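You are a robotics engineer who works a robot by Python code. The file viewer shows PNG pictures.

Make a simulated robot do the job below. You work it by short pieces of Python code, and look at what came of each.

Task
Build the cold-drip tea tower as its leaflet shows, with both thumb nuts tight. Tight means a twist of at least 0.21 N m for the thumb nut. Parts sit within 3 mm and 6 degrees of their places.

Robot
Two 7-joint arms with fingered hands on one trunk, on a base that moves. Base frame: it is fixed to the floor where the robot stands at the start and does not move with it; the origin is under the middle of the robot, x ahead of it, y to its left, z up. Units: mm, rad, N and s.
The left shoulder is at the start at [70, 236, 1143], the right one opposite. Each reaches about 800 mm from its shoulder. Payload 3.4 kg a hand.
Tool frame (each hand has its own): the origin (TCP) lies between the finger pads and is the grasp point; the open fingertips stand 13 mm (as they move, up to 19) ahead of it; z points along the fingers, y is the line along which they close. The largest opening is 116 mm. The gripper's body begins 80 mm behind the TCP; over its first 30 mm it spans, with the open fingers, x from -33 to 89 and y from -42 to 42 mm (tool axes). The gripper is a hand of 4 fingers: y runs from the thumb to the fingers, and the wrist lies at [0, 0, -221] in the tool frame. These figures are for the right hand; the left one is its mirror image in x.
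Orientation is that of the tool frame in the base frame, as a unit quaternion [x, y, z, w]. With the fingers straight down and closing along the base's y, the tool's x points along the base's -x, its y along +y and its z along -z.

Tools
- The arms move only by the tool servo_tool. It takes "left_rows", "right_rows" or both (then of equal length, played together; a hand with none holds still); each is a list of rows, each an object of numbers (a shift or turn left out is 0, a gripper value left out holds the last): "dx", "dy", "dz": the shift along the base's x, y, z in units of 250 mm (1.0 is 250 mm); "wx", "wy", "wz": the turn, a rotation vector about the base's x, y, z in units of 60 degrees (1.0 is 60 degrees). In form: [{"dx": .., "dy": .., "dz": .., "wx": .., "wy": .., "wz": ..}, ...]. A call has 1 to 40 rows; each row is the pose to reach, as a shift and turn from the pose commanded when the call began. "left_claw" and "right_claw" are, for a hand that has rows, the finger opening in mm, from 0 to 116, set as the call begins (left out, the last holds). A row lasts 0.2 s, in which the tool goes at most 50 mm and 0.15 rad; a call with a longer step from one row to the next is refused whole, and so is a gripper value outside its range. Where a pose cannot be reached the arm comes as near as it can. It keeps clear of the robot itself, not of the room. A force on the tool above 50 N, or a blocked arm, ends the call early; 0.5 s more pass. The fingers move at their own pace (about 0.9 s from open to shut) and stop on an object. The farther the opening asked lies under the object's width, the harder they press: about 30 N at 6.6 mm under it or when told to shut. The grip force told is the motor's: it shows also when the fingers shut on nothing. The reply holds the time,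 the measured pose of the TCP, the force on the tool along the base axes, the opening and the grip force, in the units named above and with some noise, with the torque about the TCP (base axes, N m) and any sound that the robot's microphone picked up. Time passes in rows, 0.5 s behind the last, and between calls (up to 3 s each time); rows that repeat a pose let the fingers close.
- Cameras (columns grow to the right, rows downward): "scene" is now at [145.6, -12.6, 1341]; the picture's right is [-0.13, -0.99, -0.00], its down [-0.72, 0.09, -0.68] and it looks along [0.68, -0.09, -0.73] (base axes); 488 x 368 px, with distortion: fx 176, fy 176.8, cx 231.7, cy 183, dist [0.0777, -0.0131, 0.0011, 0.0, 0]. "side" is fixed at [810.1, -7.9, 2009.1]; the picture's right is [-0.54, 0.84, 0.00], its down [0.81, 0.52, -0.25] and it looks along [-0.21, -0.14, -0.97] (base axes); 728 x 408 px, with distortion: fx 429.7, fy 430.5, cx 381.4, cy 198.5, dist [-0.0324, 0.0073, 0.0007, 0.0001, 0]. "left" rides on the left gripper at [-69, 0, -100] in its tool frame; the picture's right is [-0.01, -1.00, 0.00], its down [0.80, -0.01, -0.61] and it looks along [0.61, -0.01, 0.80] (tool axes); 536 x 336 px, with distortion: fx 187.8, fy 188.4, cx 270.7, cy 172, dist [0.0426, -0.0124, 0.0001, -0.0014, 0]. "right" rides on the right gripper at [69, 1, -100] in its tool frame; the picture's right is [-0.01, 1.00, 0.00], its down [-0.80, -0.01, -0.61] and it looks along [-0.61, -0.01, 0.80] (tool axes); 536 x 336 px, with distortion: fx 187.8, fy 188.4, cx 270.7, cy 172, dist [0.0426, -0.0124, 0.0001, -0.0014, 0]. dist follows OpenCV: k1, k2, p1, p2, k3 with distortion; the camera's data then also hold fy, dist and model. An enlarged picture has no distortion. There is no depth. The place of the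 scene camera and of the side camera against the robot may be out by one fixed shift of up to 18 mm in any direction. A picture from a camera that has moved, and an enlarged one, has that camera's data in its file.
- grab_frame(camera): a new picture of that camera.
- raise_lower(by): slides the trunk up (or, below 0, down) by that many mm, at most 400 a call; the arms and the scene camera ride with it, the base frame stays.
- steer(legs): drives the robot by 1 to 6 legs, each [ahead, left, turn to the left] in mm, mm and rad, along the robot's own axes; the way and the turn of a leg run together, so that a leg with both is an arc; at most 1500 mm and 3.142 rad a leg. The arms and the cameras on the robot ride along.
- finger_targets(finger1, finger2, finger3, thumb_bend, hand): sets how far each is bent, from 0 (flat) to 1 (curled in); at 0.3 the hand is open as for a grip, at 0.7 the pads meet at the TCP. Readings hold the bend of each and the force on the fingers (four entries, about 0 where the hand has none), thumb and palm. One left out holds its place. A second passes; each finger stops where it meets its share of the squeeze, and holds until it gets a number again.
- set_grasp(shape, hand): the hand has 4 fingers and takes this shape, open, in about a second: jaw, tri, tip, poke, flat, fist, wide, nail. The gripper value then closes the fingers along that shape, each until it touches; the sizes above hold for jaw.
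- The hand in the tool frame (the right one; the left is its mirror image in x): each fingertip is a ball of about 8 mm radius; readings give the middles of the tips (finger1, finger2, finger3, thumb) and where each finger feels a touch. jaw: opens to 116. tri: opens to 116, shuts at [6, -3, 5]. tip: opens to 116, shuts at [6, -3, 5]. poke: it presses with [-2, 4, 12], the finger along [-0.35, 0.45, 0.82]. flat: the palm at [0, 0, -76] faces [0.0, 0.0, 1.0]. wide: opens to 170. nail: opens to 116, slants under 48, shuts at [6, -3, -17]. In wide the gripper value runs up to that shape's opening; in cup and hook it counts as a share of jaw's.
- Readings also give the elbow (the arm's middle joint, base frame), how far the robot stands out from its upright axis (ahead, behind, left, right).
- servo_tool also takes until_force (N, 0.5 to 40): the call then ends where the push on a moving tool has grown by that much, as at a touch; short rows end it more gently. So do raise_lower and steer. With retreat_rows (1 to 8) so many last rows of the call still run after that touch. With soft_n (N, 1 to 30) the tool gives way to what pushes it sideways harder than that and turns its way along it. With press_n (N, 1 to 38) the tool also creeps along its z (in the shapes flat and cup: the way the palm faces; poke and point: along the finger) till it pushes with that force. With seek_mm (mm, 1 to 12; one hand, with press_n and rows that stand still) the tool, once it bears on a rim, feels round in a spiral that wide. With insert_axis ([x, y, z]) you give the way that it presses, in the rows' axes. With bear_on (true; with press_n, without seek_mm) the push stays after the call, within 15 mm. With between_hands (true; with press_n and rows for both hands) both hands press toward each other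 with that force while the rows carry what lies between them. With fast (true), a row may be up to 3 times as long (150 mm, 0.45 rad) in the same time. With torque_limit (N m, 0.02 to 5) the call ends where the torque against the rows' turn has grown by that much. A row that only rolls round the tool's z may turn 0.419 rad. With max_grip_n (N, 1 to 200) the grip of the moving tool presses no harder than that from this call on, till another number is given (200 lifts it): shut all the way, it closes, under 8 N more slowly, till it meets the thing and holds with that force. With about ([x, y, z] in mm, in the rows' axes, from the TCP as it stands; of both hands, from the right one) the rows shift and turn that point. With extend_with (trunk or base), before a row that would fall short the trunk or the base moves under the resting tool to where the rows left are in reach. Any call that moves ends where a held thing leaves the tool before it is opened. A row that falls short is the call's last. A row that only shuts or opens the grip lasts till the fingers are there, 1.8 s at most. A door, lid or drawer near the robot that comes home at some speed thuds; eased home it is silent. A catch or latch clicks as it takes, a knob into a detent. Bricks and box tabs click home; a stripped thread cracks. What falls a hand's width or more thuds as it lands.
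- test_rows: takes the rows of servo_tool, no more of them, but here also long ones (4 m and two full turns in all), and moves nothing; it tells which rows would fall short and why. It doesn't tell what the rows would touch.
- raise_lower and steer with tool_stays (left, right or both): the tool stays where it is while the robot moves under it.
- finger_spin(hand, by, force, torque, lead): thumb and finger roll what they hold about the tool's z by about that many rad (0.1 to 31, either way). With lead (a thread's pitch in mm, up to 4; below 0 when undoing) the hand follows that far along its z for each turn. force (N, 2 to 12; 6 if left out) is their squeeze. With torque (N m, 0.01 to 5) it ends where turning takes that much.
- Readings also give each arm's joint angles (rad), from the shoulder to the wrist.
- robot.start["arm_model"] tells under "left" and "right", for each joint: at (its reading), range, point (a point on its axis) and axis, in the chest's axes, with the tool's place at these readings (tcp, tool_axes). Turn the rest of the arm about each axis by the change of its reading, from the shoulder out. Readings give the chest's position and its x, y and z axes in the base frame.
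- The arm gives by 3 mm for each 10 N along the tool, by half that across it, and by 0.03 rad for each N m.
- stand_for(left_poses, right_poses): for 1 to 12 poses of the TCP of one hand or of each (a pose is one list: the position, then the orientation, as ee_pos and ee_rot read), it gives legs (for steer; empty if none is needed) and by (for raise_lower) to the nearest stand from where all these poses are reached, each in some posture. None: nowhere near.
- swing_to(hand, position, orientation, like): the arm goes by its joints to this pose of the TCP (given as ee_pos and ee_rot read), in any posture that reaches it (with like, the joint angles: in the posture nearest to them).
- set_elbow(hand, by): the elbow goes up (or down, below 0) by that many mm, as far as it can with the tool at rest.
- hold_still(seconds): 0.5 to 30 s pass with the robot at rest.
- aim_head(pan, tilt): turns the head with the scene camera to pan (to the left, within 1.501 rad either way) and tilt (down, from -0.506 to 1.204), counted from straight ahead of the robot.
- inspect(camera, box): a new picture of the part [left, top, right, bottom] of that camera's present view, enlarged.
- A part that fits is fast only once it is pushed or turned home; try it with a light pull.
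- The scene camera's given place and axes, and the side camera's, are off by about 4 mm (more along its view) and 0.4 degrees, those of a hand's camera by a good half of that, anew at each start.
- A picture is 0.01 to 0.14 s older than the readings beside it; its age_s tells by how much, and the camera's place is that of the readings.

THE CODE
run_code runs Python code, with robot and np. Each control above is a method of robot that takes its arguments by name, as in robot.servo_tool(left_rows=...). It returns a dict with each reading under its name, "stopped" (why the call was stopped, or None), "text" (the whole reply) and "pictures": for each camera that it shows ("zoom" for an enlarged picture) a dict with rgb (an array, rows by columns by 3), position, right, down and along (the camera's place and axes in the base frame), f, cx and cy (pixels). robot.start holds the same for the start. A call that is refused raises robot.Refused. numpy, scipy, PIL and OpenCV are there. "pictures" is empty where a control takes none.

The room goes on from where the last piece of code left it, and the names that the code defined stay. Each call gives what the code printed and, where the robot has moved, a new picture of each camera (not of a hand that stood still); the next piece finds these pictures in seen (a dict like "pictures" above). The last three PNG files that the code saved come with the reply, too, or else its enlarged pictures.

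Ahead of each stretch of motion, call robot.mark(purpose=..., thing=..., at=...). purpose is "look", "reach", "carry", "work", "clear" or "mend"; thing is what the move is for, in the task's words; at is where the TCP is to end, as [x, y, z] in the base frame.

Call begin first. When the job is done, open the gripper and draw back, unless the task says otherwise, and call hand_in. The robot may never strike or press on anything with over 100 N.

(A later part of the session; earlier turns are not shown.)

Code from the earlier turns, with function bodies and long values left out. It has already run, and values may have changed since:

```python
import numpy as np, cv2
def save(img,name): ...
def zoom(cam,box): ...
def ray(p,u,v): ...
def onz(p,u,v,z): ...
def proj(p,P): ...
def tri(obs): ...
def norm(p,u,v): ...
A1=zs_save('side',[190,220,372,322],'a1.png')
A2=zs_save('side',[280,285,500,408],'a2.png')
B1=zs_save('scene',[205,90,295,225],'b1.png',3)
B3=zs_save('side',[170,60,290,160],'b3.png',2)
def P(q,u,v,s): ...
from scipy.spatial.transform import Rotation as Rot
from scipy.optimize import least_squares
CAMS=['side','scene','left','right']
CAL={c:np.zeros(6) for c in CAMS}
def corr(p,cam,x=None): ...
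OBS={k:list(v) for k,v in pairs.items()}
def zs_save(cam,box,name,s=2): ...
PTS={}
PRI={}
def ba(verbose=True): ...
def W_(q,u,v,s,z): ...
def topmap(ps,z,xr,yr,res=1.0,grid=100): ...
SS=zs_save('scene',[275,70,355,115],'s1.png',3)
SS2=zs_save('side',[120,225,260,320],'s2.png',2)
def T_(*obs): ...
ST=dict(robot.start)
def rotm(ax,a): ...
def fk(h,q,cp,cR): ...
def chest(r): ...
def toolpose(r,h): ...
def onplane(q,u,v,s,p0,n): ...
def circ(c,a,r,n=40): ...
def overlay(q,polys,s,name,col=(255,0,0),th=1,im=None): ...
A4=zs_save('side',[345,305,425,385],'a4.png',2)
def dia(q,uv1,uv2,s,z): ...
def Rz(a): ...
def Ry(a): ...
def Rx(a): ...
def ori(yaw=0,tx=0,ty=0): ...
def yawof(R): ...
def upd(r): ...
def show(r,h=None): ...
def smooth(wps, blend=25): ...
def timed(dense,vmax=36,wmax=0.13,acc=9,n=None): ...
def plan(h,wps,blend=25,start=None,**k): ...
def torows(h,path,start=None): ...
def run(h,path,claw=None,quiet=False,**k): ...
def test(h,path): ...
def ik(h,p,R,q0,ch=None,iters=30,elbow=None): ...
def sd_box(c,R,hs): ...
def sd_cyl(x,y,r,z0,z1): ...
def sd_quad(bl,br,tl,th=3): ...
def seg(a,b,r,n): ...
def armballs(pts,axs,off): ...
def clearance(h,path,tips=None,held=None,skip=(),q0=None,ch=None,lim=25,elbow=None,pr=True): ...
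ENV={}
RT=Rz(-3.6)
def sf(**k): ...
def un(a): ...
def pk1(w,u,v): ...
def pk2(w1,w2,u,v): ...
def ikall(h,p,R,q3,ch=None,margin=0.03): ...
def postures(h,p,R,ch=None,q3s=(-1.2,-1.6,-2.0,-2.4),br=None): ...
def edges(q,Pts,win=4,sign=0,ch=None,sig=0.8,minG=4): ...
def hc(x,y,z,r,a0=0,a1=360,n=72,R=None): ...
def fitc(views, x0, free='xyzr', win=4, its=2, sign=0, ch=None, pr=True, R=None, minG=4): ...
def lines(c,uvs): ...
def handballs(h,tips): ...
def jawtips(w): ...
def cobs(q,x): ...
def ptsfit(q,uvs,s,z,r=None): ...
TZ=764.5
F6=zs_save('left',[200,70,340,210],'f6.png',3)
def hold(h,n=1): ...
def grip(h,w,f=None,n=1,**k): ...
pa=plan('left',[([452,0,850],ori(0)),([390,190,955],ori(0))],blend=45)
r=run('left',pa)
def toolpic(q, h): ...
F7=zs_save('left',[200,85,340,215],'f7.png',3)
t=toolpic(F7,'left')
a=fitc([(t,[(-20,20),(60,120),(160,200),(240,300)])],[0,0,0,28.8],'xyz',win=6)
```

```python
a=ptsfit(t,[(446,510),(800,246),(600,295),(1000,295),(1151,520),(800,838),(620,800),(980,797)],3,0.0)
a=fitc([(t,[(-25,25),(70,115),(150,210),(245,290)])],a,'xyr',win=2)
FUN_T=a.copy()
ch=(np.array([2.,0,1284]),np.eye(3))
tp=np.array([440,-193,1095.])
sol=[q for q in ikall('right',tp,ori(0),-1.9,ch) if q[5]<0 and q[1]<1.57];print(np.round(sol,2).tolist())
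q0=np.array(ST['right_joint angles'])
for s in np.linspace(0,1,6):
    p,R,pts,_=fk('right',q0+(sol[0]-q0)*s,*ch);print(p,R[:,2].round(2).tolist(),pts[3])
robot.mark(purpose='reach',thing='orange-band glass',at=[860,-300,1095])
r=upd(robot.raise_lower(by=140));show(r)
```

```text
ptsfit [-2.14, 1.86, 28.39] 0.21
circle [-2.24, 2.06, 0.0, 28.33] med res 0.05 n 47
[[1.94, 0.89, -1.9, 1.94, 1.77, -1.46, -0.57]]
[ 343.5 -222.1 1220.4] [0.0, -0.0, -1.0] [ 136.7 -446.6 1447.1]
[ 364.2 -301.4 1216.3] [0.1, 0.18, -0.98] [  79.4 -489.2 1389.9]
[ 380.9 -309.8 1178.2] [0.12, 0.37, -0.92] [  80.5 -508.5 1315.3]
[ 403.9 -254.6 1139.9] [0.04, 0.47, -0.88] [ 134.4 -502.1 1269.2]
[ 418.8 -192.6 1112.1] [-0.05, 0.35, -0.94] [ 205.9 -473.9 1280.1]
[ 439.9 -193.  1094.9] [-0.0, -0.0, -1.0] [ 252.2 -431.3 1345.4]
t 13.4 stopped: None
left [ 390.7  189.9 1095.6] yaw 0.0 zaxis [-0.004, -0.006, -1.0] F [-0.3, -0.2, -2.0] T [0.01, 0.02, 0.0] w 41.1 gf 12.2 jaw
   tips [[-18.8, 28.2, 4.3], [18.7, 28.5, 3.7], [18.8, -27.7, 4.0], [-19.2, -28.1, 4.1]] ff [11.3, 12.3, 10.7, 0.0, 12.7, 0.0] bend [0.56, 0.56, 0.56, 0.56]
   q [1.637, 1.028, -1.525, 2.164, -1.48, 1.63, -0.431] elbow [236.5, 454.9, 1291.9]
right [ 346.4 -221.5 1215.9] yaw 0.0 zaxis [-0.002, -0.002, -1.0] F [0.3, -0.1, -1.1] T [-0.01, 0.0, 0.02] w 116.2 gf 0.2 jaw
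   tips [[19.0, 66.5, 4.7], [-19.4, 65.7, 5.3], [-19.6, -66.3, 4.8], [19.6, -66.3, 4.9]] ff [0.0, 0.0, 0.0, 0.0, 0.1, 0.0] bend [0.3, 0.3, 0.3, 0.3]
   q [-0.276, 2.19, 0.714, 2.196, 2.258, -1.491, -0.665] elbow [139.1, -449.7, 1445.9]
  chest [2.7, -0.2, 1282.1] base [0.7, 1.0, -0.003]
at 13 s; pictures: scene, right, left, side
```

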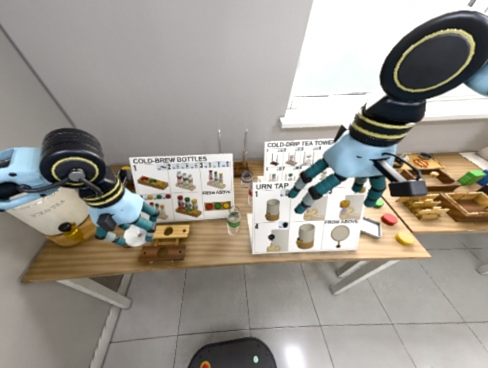

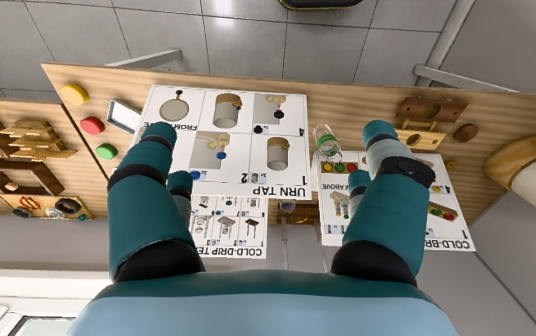

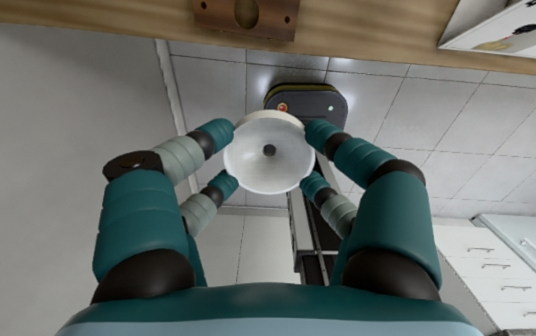

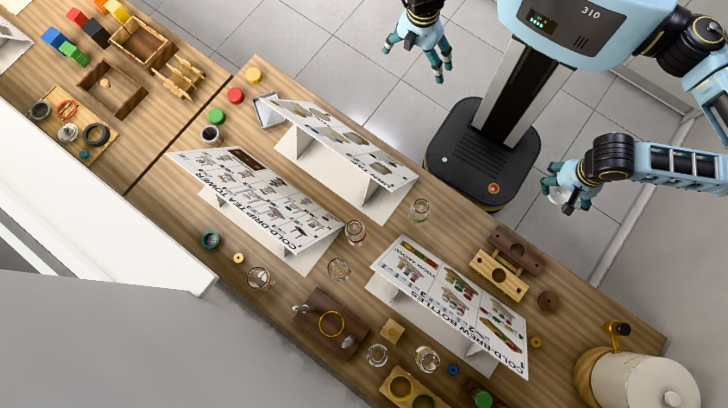

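```python
r=upd(robot.swing_to(hand='right',position=tp.tolist(),orientation=[0,1,0,0],like=sol[0].tolist()));show(r,'right')
if r['stopped'] is None and r['right_joint angles'][1]<1.5:
    r=upd(robot.steer(legs=[[412,-107,0]]));show(r);print(r['stands out'])
```

```text
t 17.7 stopped: None
right [ 440.7 -192.5 1095. ] yaw -0.1 zaxis [0.0, 0.0, -1.0] F [-0.2, 0.3, -0.4] T [0.0, 0.02, 0.0] w 116.2 gf 0.0 jaw
   tips [[19.0, 66.5, 4.7], [-19.4, 65.7, 5.3], [-19.6, -66.3, 4.8], [19.6, -66.3, 4.9]] ff [0.0, 0.0, 0.1, 0.0, 0.0, 0.0] bend [0.3, 0.3, 0.3, 0.3]
   q [1.864, 0.916, -1.812, 1.96, 1.731, -1.496, -0.553] elbow [251.9, -436.3, 1334.9]
  chest [4.1, -0.0, 1286.7] base [0.7, 1.0, -0.003]
t 21.6 stopped: None
left [ 796.4   78.2 1095.9] yaw -0.3 zaxis [-0.002, -0.008, -1.0] F [-0.5, -0.1, -1.6] T [0.01, 0.0, 0.02] w 41.6 gf 11.7 jaw
   tips [[-18.8, 28.2, 4.3], [18.7, 28.5, 3.7], [18.8, -27.7, 4.0], [-19.2, -28.1, 4.1]] ff [11.0, 12.8, 11.8, 0.1, 12.7, 0.0] bend [0.56, 0.56, 0.56, 0.56]
   q [1.632, 1.03, -1.531, 2.168, -1.489, 1.623, -0.429] elbow [643.8, 343.1, 1297.9]
right [ 843.1 -306.3 1094.6] yaw -0.6 zaxis [0.0, 0.002, -1.0] F [0.8, -0.1, 0.7] T [0.03, 0.01, 0.01] w 116.2 gf 0.1 jaw
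   tips [[19.0, 66.5, 4.7], [-19.4, 65.7, 5.3], [-19.6, -66.3, 4.8], [19.6, -66.3, 4.9]] ff [0.0, 0.1, 0.1, 0.1, 0.0, 0.0] bend [0.3, 0.3, 0.3, 0.3]
   q [1.864, 0.916, -1.812, 1.96, 1.731, -1.496, -0.553] elbow [651.2, -549.1, 1334.4]
  chest [408.9, -110.8, 1287.8] base [405.6, -106.4, -0.008]
[488.0, 263.0, 518.0, 505.0]
at 22 s; pictures: scene, right, left, side
```

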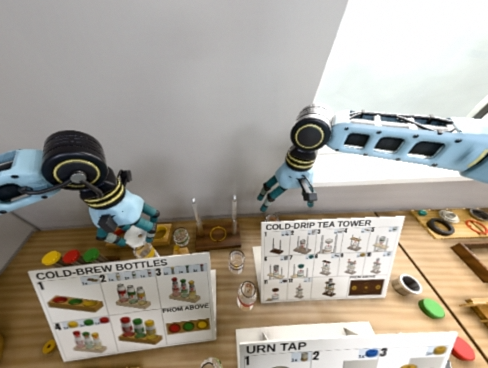

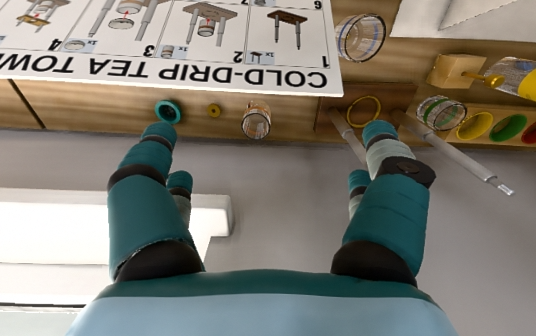

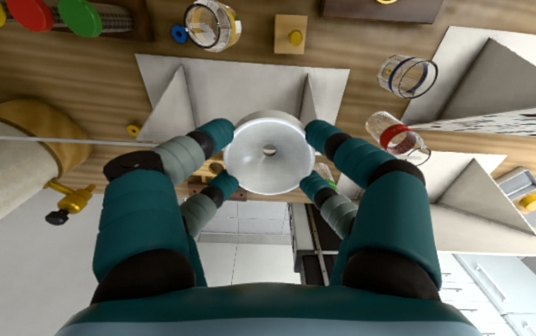

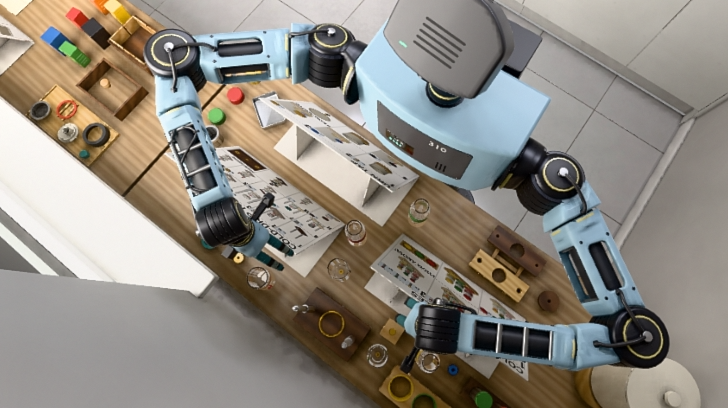

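```python
G1=zs_save('scene',[160,185,260,280],'g1.png',3)
G2=zs_save('right',[140,80,290,150],'g2.png',3)
G3=zs_save('right',[310,40,530,200],'g3.png',3)
```

```text
at 22 s; pictures: g1.png, g2.png, g3.png
```

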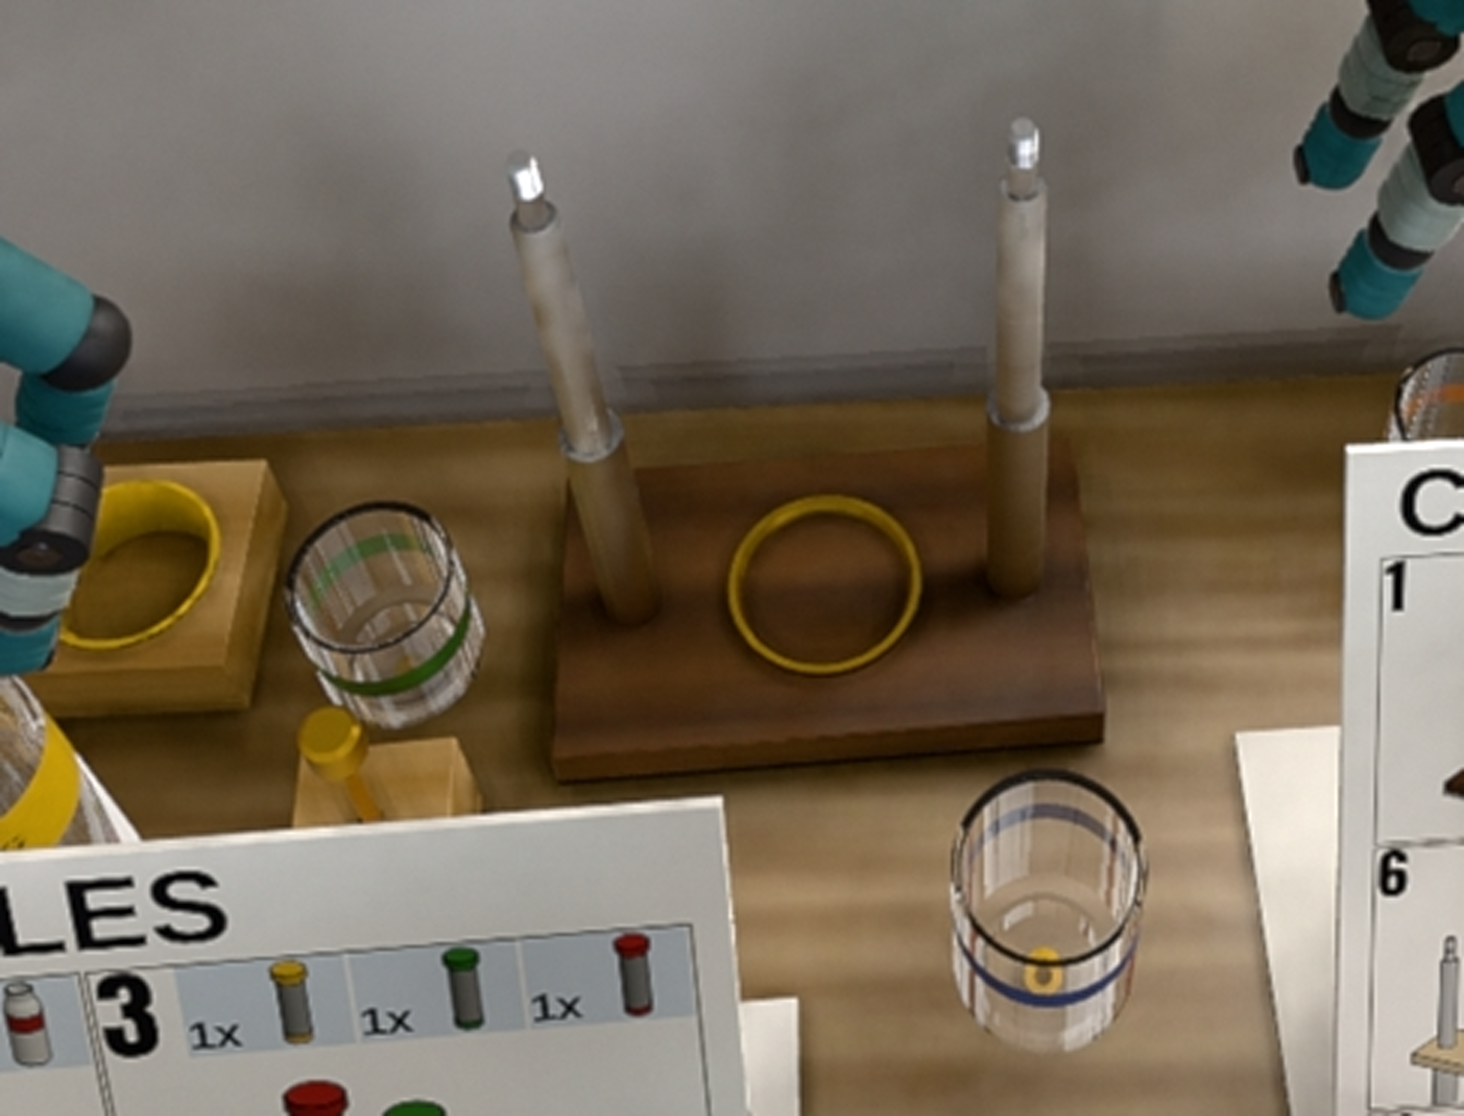

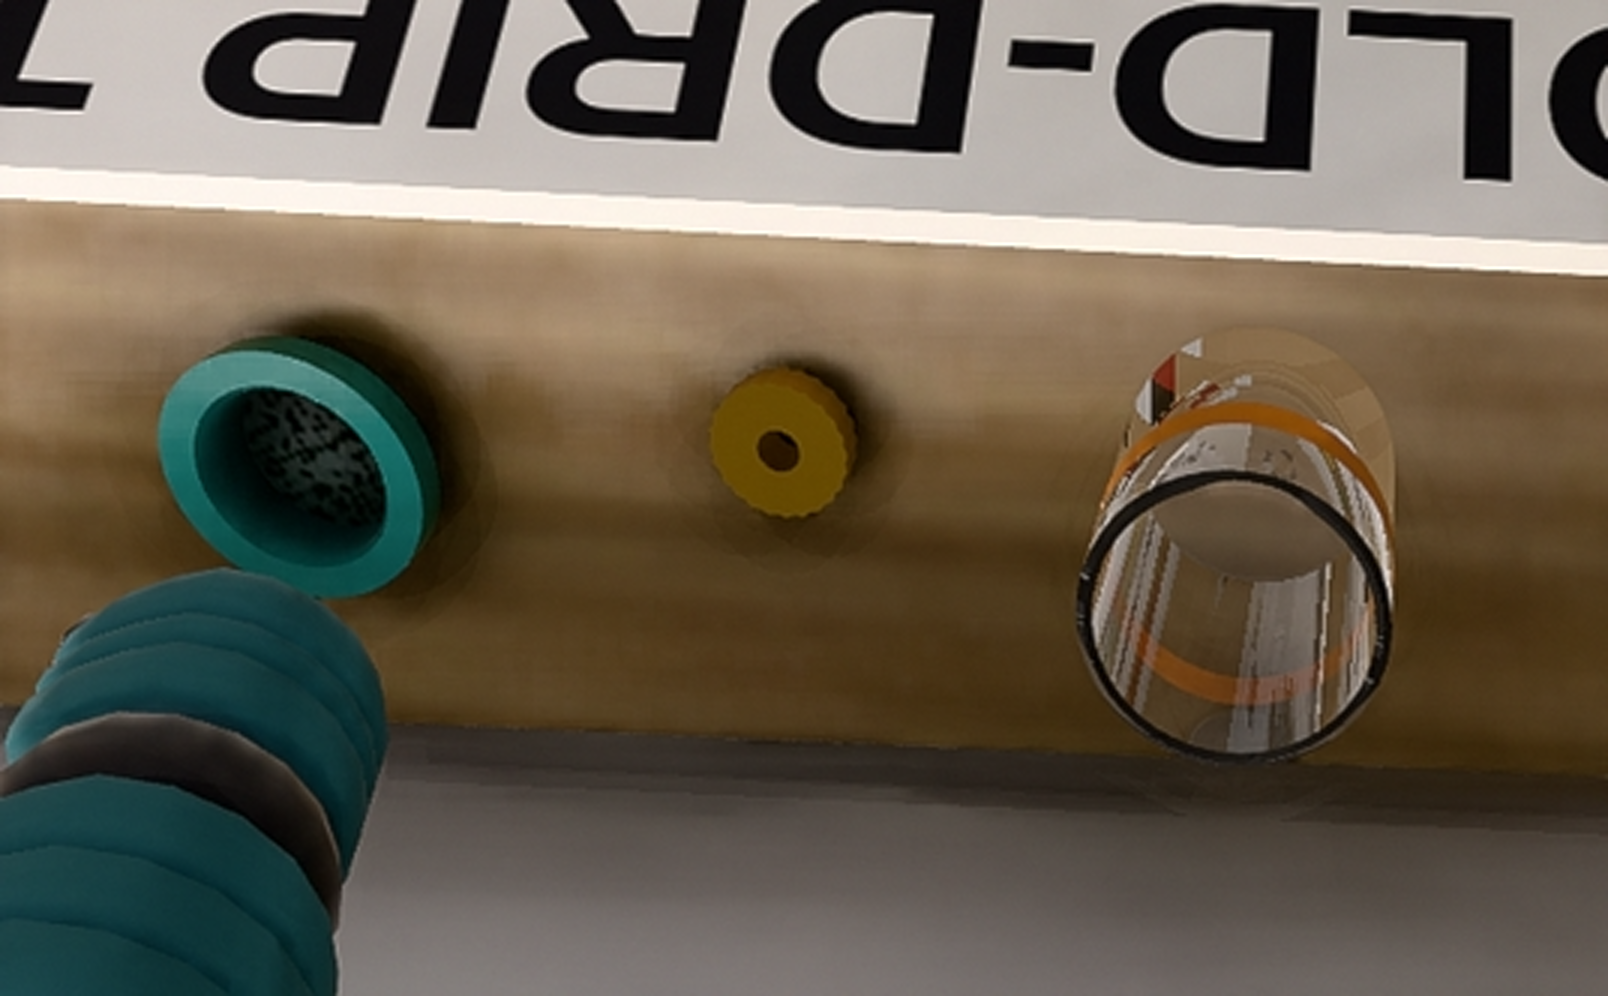

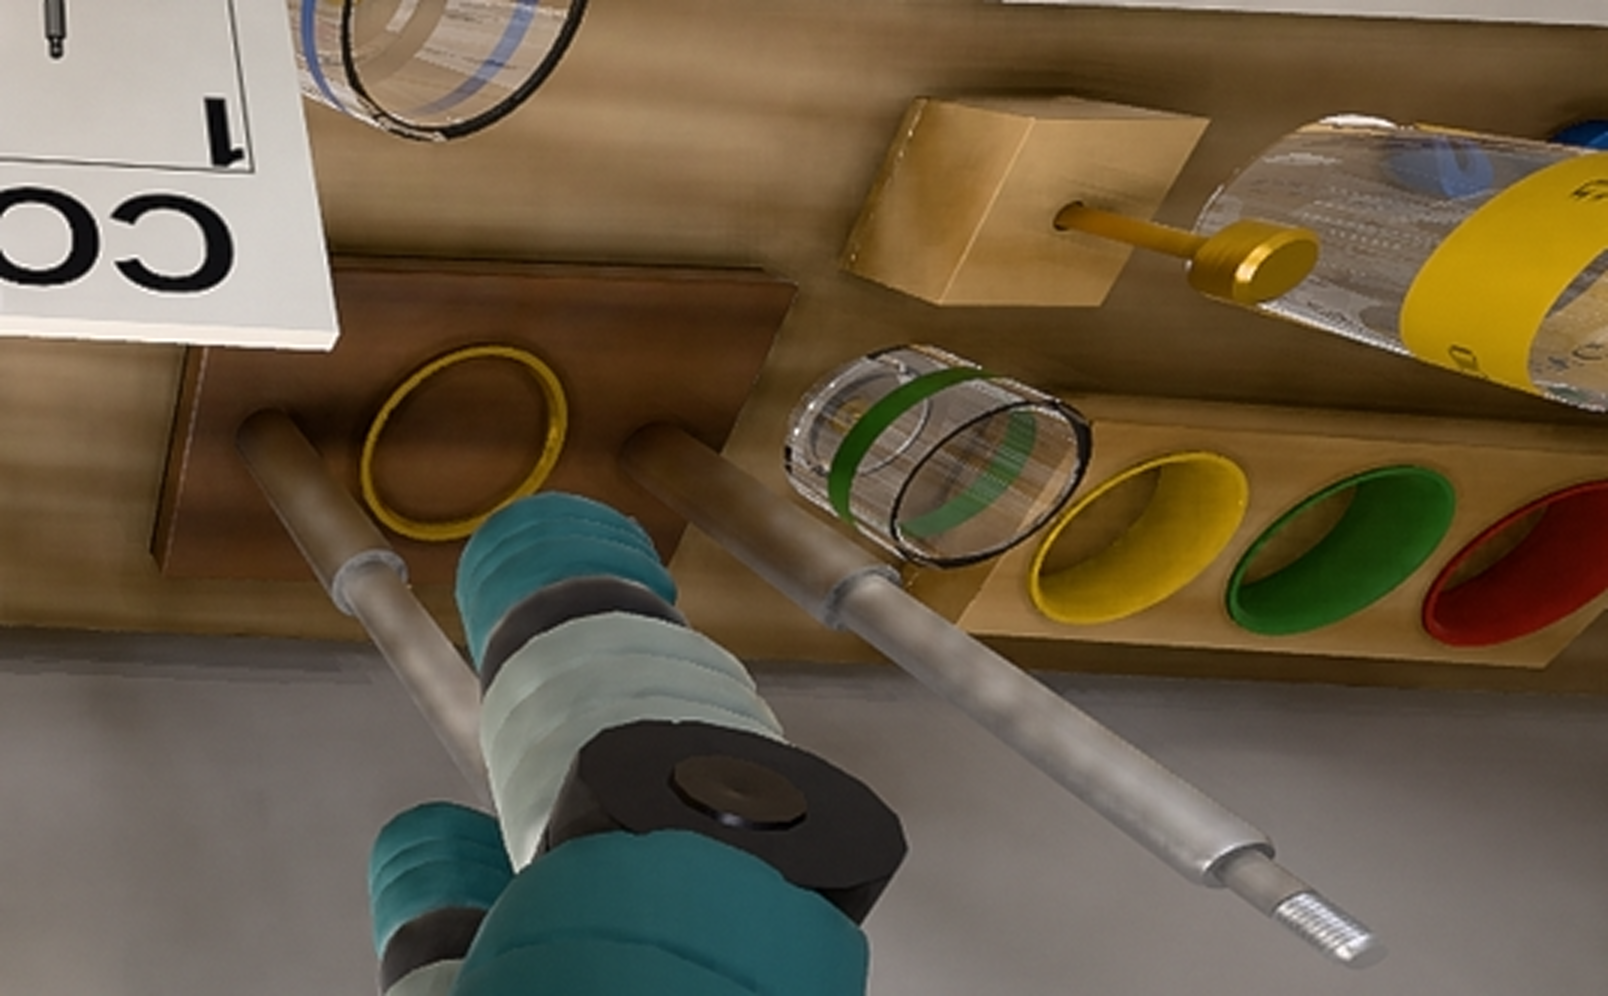

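```python
G4=zs_save('scene',[255,212,410,308],'g4.png',3)
G5=zs_save('left',[260,0,450,115],'g5.png',3)
G6=zs_save('side',[240,255,400,372],'g6.png',2)
```

```text
at 22 s; pictures: g4.png, g5.png, g6.png
```

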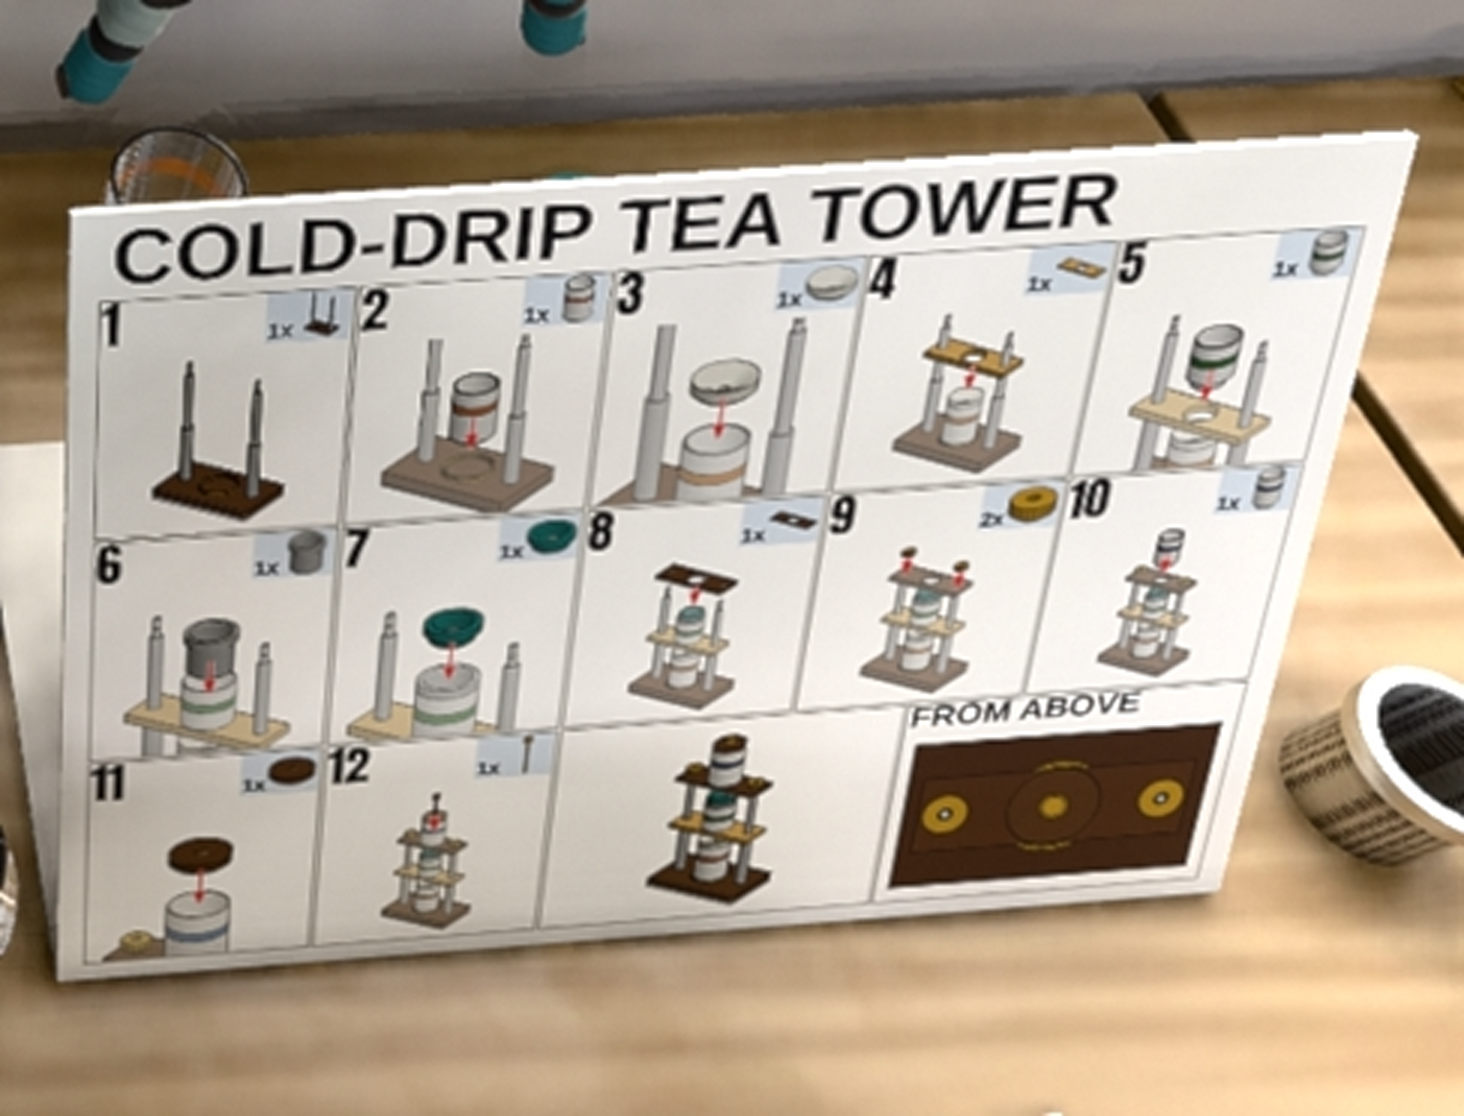

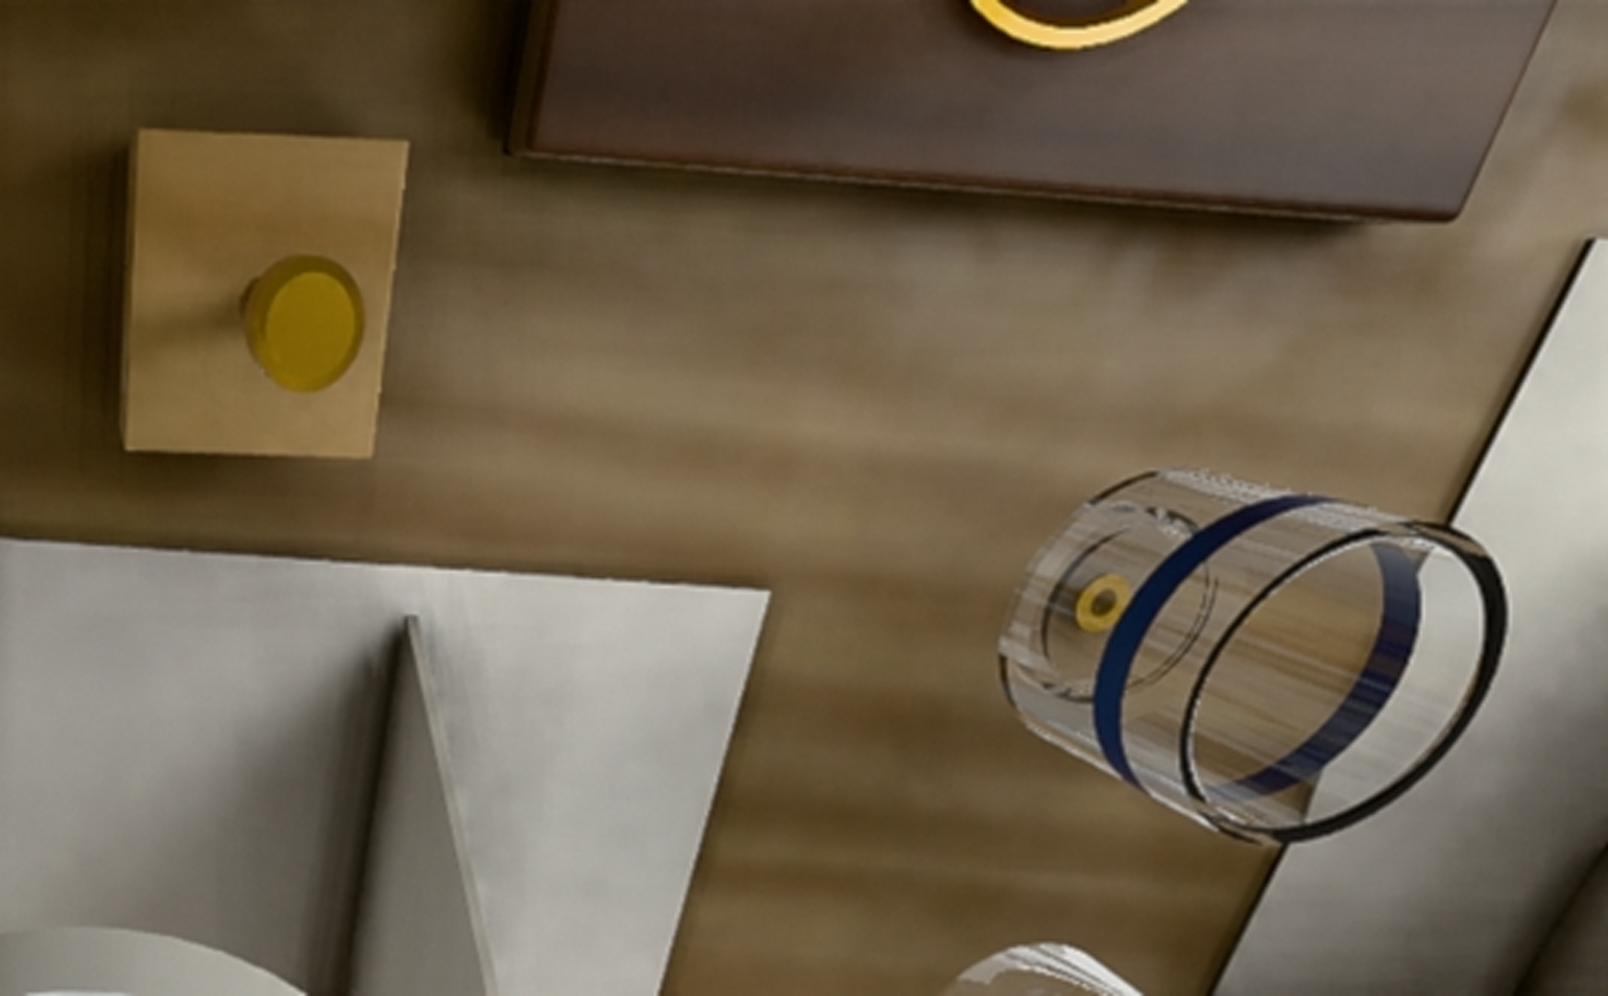

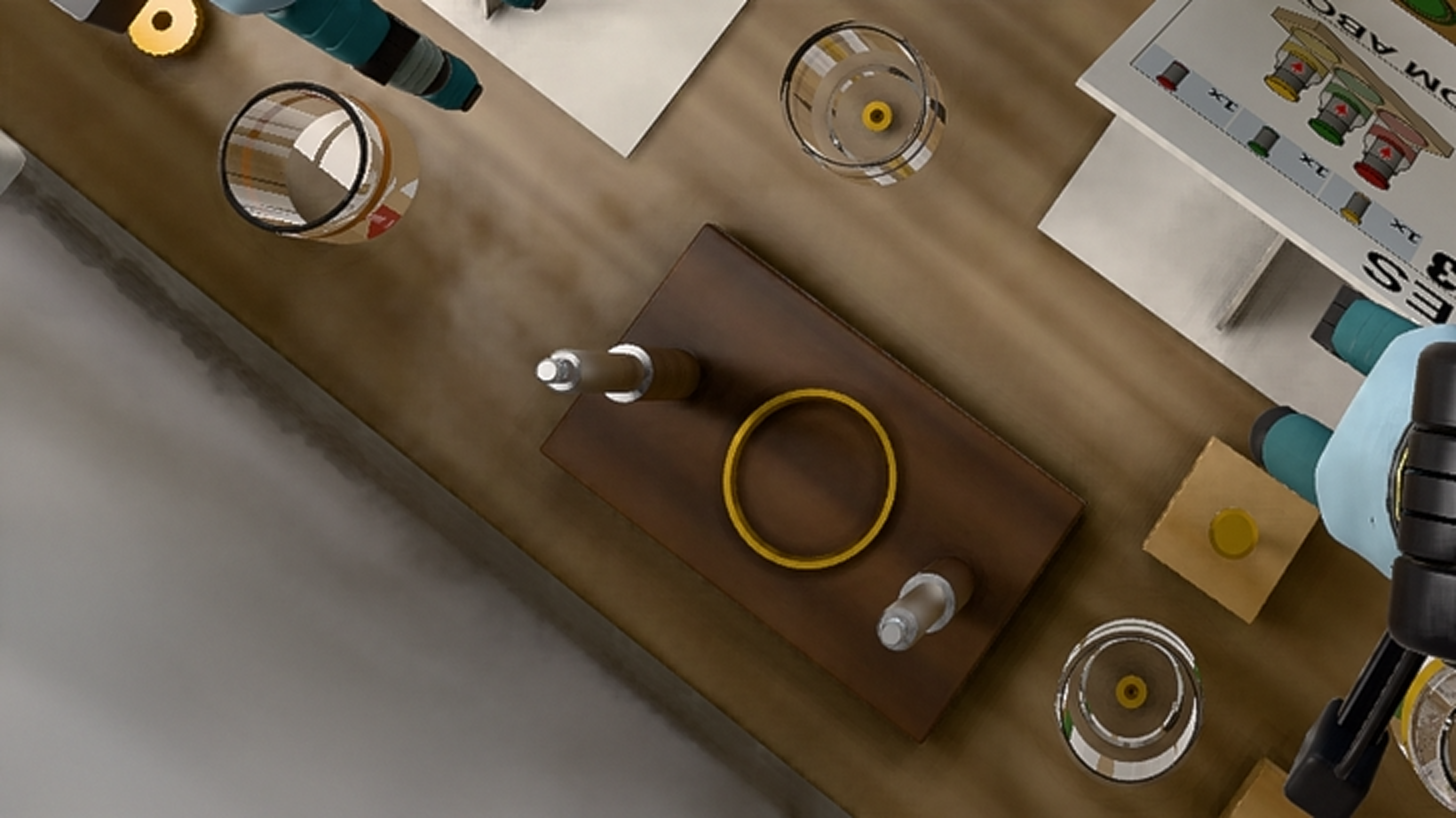

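```python
lib4=r'''
from scipy.sparse import lil_matrix
GRP={}
def gkey(p): return (p['cam'],)+tuple(np.round(np.r_[p['position'],p['along']*1000],1))
def corr(p,cam,x=None,g=None):
    if cam=='none': return p
    x=CAL[cam] if x is None else x
    x=x+(GRP.get(gkey(p),0) if g is None else g)
    R=np.array([p['right'],p['down'],p['along']]).T
    u,_,vt=np.linalg.svd(R);R=u@vt
    q=dict(p); q['position']=np.array(p['position'])+R@x[:3]
    a=np.linalg.norm(x[3:]);R2=R@(rotm(x[3:],a) if a>0 else np.eye(3))
    q['right'],q['down'],q['along']=R2.T
    return q
def rawtool(q,h,r=None):
    p,R=toolpose(r or ST,h);t=dict(q);t['position']=R.T@(q['position']-p)
    for k in('right','down','along'): t[k]=R.T@q[k]
    t['tool']=True;return t
SIG={'side':[10,10,10,.005,.005,.005],'scene':[10,10,10,.005,.005,.005],'left':[2,2,3,.004,.004,.004],'right':[2,2,3,.004,.004,.004]}
def ba(show_=(),sg=(0.4,0.001),so=0.35):
    names=list(OBS);keys=sorted({gkey(p) for n in names for p,u,v in OBS[n] if p['cam']!='side' and not p.get('tool')});ki={k:i for i,k in enumerate(keys)}
    X0=[PTS[n] if n in PTS else (T_(*OBS[n])[0] if len(OBS[n])>1 else np.array(PRI[n][0],float)) for n in names]
    x0=np.concatenate([CAL[c] for c in CAMS]+[GRP.get(k,np.zeros(6)) for k in keys]+X0);o=24+6*len(keys)
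    gs=np.array([sg[0]]*3+[sg[1]]*3);pre={}
    for n in names:
        for p,u,v in OBS[n]:
            if id(p) not in pre:
                R=np.array([p['right'],p['down'],p['along']]).T;a,_,b=np.linalg.svd(R);pre[id(p)]=(np.array(p['position']),a@b,CAMS.index(p['cam']),ki.get(gkey(p),-1) if not p.get('tool') else -1)
    rows=[(j,pre[id(p)],(u-p['cx'])/p['f'],(v-p['cy'])/p['f']) for j,n in enumerate(names) for p,u,v in OBS[n]]
    J=np.array([r[0] for r in rows]);P0=np.array([r[1][0] for r in rows]);R0=np.array([r[1][1] for r in rows]);CI=np.array([r[1][2] for r in rows]);GI=np.array([r[1][3] for r in rows]);UV=np.array([r[2:] for r in rows])
    pj=[j for j,n in enumerate(names) if n in PRI];S4=np.array([SIG[c] for c in CAMS])
    def res(x):
        cal=x[:24].reshape(4,6);g=np.vstack([x[24:o].reshape(-1,6),np.zeros(6)]);X=x[o:].reshape(-1,3)
        c=cal[CI]+g[GI];d=np.einsum('nji,nj->ni',R0,X[J]-P0)-c[:,:3];d=Rot.from_rotvec(-c[:,3:]).apply(d)
        return d[:,:2]-UV*d[:,2:],cal,g[:-1],X
    def f(x):
        e,cal,g,X=res(x)
        return np.concatenate([(cal/S4).ravel(),(g/gs).ravel(),e.ravel()/so]+[(X[j]-PRI[names[j]][0])/PRI[names[j]][1] for j in pj])
    s=least_squares(f,x0,loss='soft_l1',x_scale='jac',max_nfev=60)
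    e,cal,g,X=res(s.x);e=np.linalg.norm(e,axis=1)
    for i,c in enumerate(CAMS): CAL[c]=cal[i].copy()
    for k in keys: GRP[k]=g[ki[k]].copy()
    for j,n in enumerate(names):
        PTS[n]=X[j].copy()
        if show_=='all' or n in show_ or e[J==j].max()>1.0: print(n,PTS[n],e[J==j].round(1))
    print({c:(CAL[c][:3].round(1).tolist(),np.degrees(CAL[c][3:]).round(2).tolist()) for c in CAMS})
'''
open('lib4.py','w').write(lib4)
# funnel in the tool frame (left camera)
uvF=proj(t,FUN_T[:3]); rawF=dict(F7)
rr={'left_ee_pos':[390.2,190.4,956.6]}
tF=dict(F7); Rc=np.array([t['right'],t['down'],t['along']]).T
Rraw=Rc@Rot.from_rotvec(CAL['left'][3:]).as_matrix().T
tF['position']=t['position']-Rraw@CAL['left'][:3];tF['right'],tF['down'],tF['along']=Rraw.T;tF['tool']=True
print(tF['position'])
exec(lib4)
OBS['funnel in hand']=[(tF,float(uvF[0]),float(uvF[1]))];PRI['funnel in hand']=(np.array([0.1,0.4,0.3]),np.array([0.3,0.3,0.8]))
OBS['postR top']=[P(A2,94,155,2),P(G6,547,372,2),P(G1,1023,128,3)]
OBS['postL top']=[P(A4,304,417,2),P(G6,892,634,2),P(G1,522,162,3),P(G3,1367,950,3)]
OBS['postR sh1']=[P(G6,627,372,2),P(G1,1019,408,3),P(G3,371,583,3)]
OBS['postL sh1']=[P(A4,356,374,2),P(G1,591,434,3),P(G3,864,597,3)]
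OBS['postR sh2']=[P(G6,561,371,2),P(G1,1023,187,3)]
OBS['postL sh2']=[P(A4,312,413,2),P(G1,533,214,3),P(G3,1238,862,3)]
OBS['ring']=[P(A4,184.5,193,2),P(G1,824,583,3),P(G3,466,444,3)]
OBS['nutR']=[P(SS2,1149.5,280,2),P(G2,778,451,3)]
OBS['teal']=[P(SS2,907.5,125,2),P(G2,291,473,3)]
OBS['carafe rim']=[P(G6,295,156,2),P(G2,1233,616,3)]
OBS['green rim']=[P(A4,652,528,2),P(G1,372,576,3),P(G3,991,483,3)]
OBS['blue rim']=[P(G6,856,94,2),P(G1,1049,866,3),P(G5,1343,681,3)]
OBS['blue dot']=[P(G6,877,116,2),P(G5,1102,602,3),P(G1,1044,972,3)]
OBS['pin top']=[P(A4,804,273,2),P(G1,330,731,3),P(G3,1282,262,3),P(G5,310,324,3)]
OBS['block a']=[P(A4,672,294,2),P(G5,409,142,3),P(G3,942,304,3),P(G1,457,739,3)]
OBS['block b']=[P(A4,773,130,2),P(G5,373,457,3),P(G3,1033,119,3)]
OBS['block c']=[P(A4,932,242,2),P(G5,127,449,3),P(G3,1208,118,3)]
OBS['block d']=[P(A4,828,404,2),P(G5,140,129,3),P(G3,1102,305,3)]
OBS['tower leaflet TL']=[P(A1,855,272,2),P(B1,895,171,3),P(G1,1345,449,3),P(G3,339,334,3)]
OBS['tower leaflet TR']=[P(B3,200,760,2),P(G4,1418,136,3)]
OBS['bottles leaflet TR']=[P(G6,1079,82,2),P(B1,584,264,3),P(G1,723,799,3)]
OBS['footB']=[P(G6,1039,229,2),P(G1,797,998,3),P(G5,770,591,3)]
OBS['footT']=[P(G6,626,156,2),P(G1,1235,733,3),P(G5,1594,238,3)]
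OBS['base FL']=[P(G6,1084,504,2),P(G1,553,752,3),P(G5,529,152,3),P(G3,795,286,3)]
OBS['base FR']=[P(G6,706,225,2),P(G1,1102,711,3),P(G5,1458,219,3)]
ba(list(OBS)[-24:]+['postR top','postL top','postR sh1','postR sh2','blue rim','blue dot','tower leaflet TL','bottles leaflet TR','dark holeR','dark holeL','light holeR','light holeL','funnel2'])
for k,v in GRP.items(): print(k[:4],v[:3].round(1),np.degrees(v[3:]).round(2).tolist())
```

```text
[-70.    3.  -99.7]
light holeR [552.7 150.8 785.3] [0.5 0.2 0.3]
light holeL [567.7 286.2 785.4] [0.1 0.1 0.2 0.2]
dark holeR [463.2 160.8 785.6] [0.4 0.2 0.4 0.2 0.  0.4 0. ]
dark holeL [478.4 296.  785.7] [0.3 0.2 0.2 0.1]
postR top [ 920.  -175.1 1039.7] [0.3 0.3 0.1]
postL top [ 926.4  -39.9 1040.5] [0.1 0.6 0.6 0.2]
postR sh1 [ 918.8 -174.5  900. ] [0.1 0.4 0.8]
postR sh2 [ 920.1 -175.7 1013.3] [0.3 0.3]
blue dot [ 790.7 -165.9  764.6] [0.3 0.  0.3]
blue rim [ 790.9 -166.1  856.1] [0.4 0.5 1.7]
bottles leaflet TR [ 752.9  -84.4 1023.8] [0.5 0.1 0.4]
tower leaflet TL [ 819.7 -242.1 1024.6] [0.4 0.2 0.5 0.3]
light c3 [522.8 136.7 785.6] [0.2 0.2 0.6]
dark c1 [452.3 314.9 786.2] [1.5 0.4 0.6 0.2]
dark c2 [507.2 310.  786.2] [0.3 0.3 0.4]
funnel2 [452.8  -4.  779.8] [0.3 0.  0.3 0.1]
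dark c3 [488.9 140.6 786. ] [0.8 0.2 0.2]
dark c3b [488.9 140.8 774.5] [0.3 0.3]
funnel in hand [0.1 0.4 0.5] [0.1]
postL sh1 [926.2 -39.  901.5] [0.  0.1 0.1]
postL sh2 [ 927.3  -39.4 1015.1] [0.3 0.4 0.3]
ring [ 922.1 -105.8  792.5] [0.5 0.1 0.8]
nutR [ 917.6 -436.2  773.6] [0.2 0.2]
teal [ 919.6 -538.3  774.1] [0.3 0.3]
carafe rim [ 926.3 -337.8  842.1] [0. 0.]
green rim [922.9  43.4 834.1] [0.2 0.2 0.5]
pin top [848.6  41.  880. ] [0.1 0.3 0.9 0.2]
block a [873.3  17.5 812.8] [0.2 0.1 0.3 0.9]
block b [824.2  18.3 812.3] [0.4 0.3 0.4]
block c [825.4  68.3 811.7] [0.2 0.3 0.1]
block d [874.8  66.7 813.2] [0.3 0.2 0.1]
tower leaflet TR [ 791.5 -659.7 1023.7] [0.6 0.3]
footB [793.  -85.2 765.9] [0.7 0.3 0.2]
footT [ 860.3 -243.7  765.6] [0.7 0.2 0.1]
base FL [873.5 -10.4 786.9] [0.4 1.9 0.9 0.7]
base FR [ 863.7 -196.1  790.2] [0.8 0.1 0.4]
{'side': ([-9.5, 8.8, -3.1], [0.09, 0.18, 0.25]), 'scene': ([-3.1, -9.9, -0.1], [-0.04, -0.43, -0.04]), 'left': ([2.8, 1.9, 4.1], [0.16, 0.05, -0.16]), 'right': ([0.4, 0.2, -2.2], [0.15, -0.12, 0.21])}
('left', np.float64(524.9), np.float64(1.0), np.float64(896.7)) [0.1 0.  0. ] [-0.0, 0.01, 0.0]
('left', np.float64(539.5), np.float64(56.8), np.float64(926.6)) [ 0.  -0.4 -0.1] [0.01, -0.0, -0.0]
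('left', np.float64(555.2), np.float64(111.2), np.float64(1194.0)) [-0.1  0.2  0.1] [-0.03, -0.0, -0.03]
('left', np.float64(865.6), np.float64(80.9), np.float64(1197.0)) [-0.  0. -0.] [0.03, -0.0, 0.02]
('right', np.float64(276.8), np.float64(-221.6), np.float64(1176.8)) [-0.1  0.1 -0.2] [-0.04, -0.03, 0.04]
('right', np.float64(773.0), np.float64(-305.8), np.float64(1194.8)) [ 0.1 -0.1  0.1] [0.06, 0.02, -0.02]
('scene', np.float64(145.6), np.float64(-12.6), np.float64(1341.0)) [-0.1  0.   0.1] [0.0, 0.02, 0.01]
('scene', np.float64(145.7), np.float64(-12.9), np.float64(1340.4)) [-0.  -0.1  0. ] [0.01, -0.01, 0.0]
('scene', np.float64(550.8), np.float64(-123.0), np.float64(1484.4)) [ 0.1  0.  -0.1] [-0.02, -0.02, -0.02]
at 22 s; pictures: none, as the robot has not moved
```

```python
print('sill',T_(P(SS,272,570,3),P(SS2,940,438,2)),T_(P(SS,313,467,3),P(SS2,724,560,2)))
G7=zs_save('right',[180,170,260,280],'g7.png',3)
PR=np.array([919.8,-175.1]);PL=np.array([926.6,-39.4]);TW=(PR+PL)/2
ENV['postR']=lambda X:np.minimum(sd_cyl(*PR,10,787,901)(X),sd_cyl(*PR,6.7,787,1041)(X))
ENV['postL']=lambda X:np.minimum(sd_cyl(*PL,10,787,901)(X),sd_cyl(*PL,6.7,787,1041)(X))
ENV['table']=sd_box([713,-61,TZ-15],RT,[308,760,15])
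ENV['base']=sd_box([*TW,776],Rz(-2.9),[55,94,11.5])
ENV['wall']=sd_box(np.array([1015.5,-399,1200])+RT@[100,0,0],RT,[100,2000,1200])
ENV['sill']=sd_box(np.array([959.5,-368.5,1015])+RT@[50,-500,0],RT,[50,500,15])
ENV['leafT']=sd_quad([670,-232,765],[642,-650,765],[820,-242,1025])
ENV['leafB']=sd_quad([625,343,765],[599,-76,765],[779,334,1024])
ENV['ribsT']=lambda X:np.minimum(sd_quad([852,-330,765],[852,-322,765],[785,-330,970])(X),sd_quad([836,-581,765],[836,-573,765],[769,-581,970])(X))
ENV['carafe']=sd_cyl(926.3,-337.8,29,TZ,842);ENV['green']=sd_cyl(923,43.4,29,TZ,834);ENV['blue']=sd_cyl(791,-166,29,TZ,856)
ENV['pin']=lambda X:np.minimum(sd_cyl(848.6,41,9,TZ,880)(X),sd_box([849.5,42.7,788],Rz(-1.5),[25,25,24.5])(X))
ENV['teal']=sd_cyl(919.6,-536,27,TZ,785);ENV['nutR']=sd_cyl(917.6,-436,14.5,TZ,777)
pa=plan('right',[([922,-312,1075],ori(0)),([924,-315,900],ori(0)),([926.3,-337.8,868],ori(0))],blend=30)
clearance('right',pa,jawtips(66));print(test('right',pa))
clearance('right',pa+plan('right',[([926.3,-337.8,835],ori(0))],start=pa[-1]),jawtips(66));
```

```text
sill (array([ 961.7, -370.6, 1026.1]), [0.3, 0.3]) (array([1016.6, -398.8, 1028.8]), [0.7, 0.7])
rows 12 ik err 0.0 q end [1.4, 0.62, -1.96, 1.3, 1.56, -1.06, -0.87] elbow [ 705.2 -486.8 1237.2]
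   [(5.8, 'palm', 'sill', 9), (6.8, 'fingers', 'sill', 6), (13.2, 'neck', 'sill', 11), (17.3, 'cam', 'leafT', 8), (18.2, 'fingers', 'carafe', 11), (22.9, 'stub', 'sill', 11)]
every row is in reach
right fingertips at the last pose, as now bent (base frame): [[908.0, -272.0, 863.0], [946.0, -272.0, 863.0], [946.0, -404.0, 863.0], [908.0, -404.0, 863.0]]
rows 16 ik err 0.0 q end [1.33, 0.57, -1.97, 1.21, 1.56, -1.01, -0.9] elbow [ 707.6 -474.5 1218.9]
   [(5.8, 'palm', 'sill', 9), (6.8, 'fingers', 'sill', 6), (7.9, 'fingers', 'carafe', 15), (9.0, 'wrist', 'sill', 15), (13.2, 'neck', 'sill', 11), (17.3, 'cam', 'leafT', 8), (22.9, 'stub', 'sill', 11)]
at 22 s; pictures: scene, side, g7.png
```

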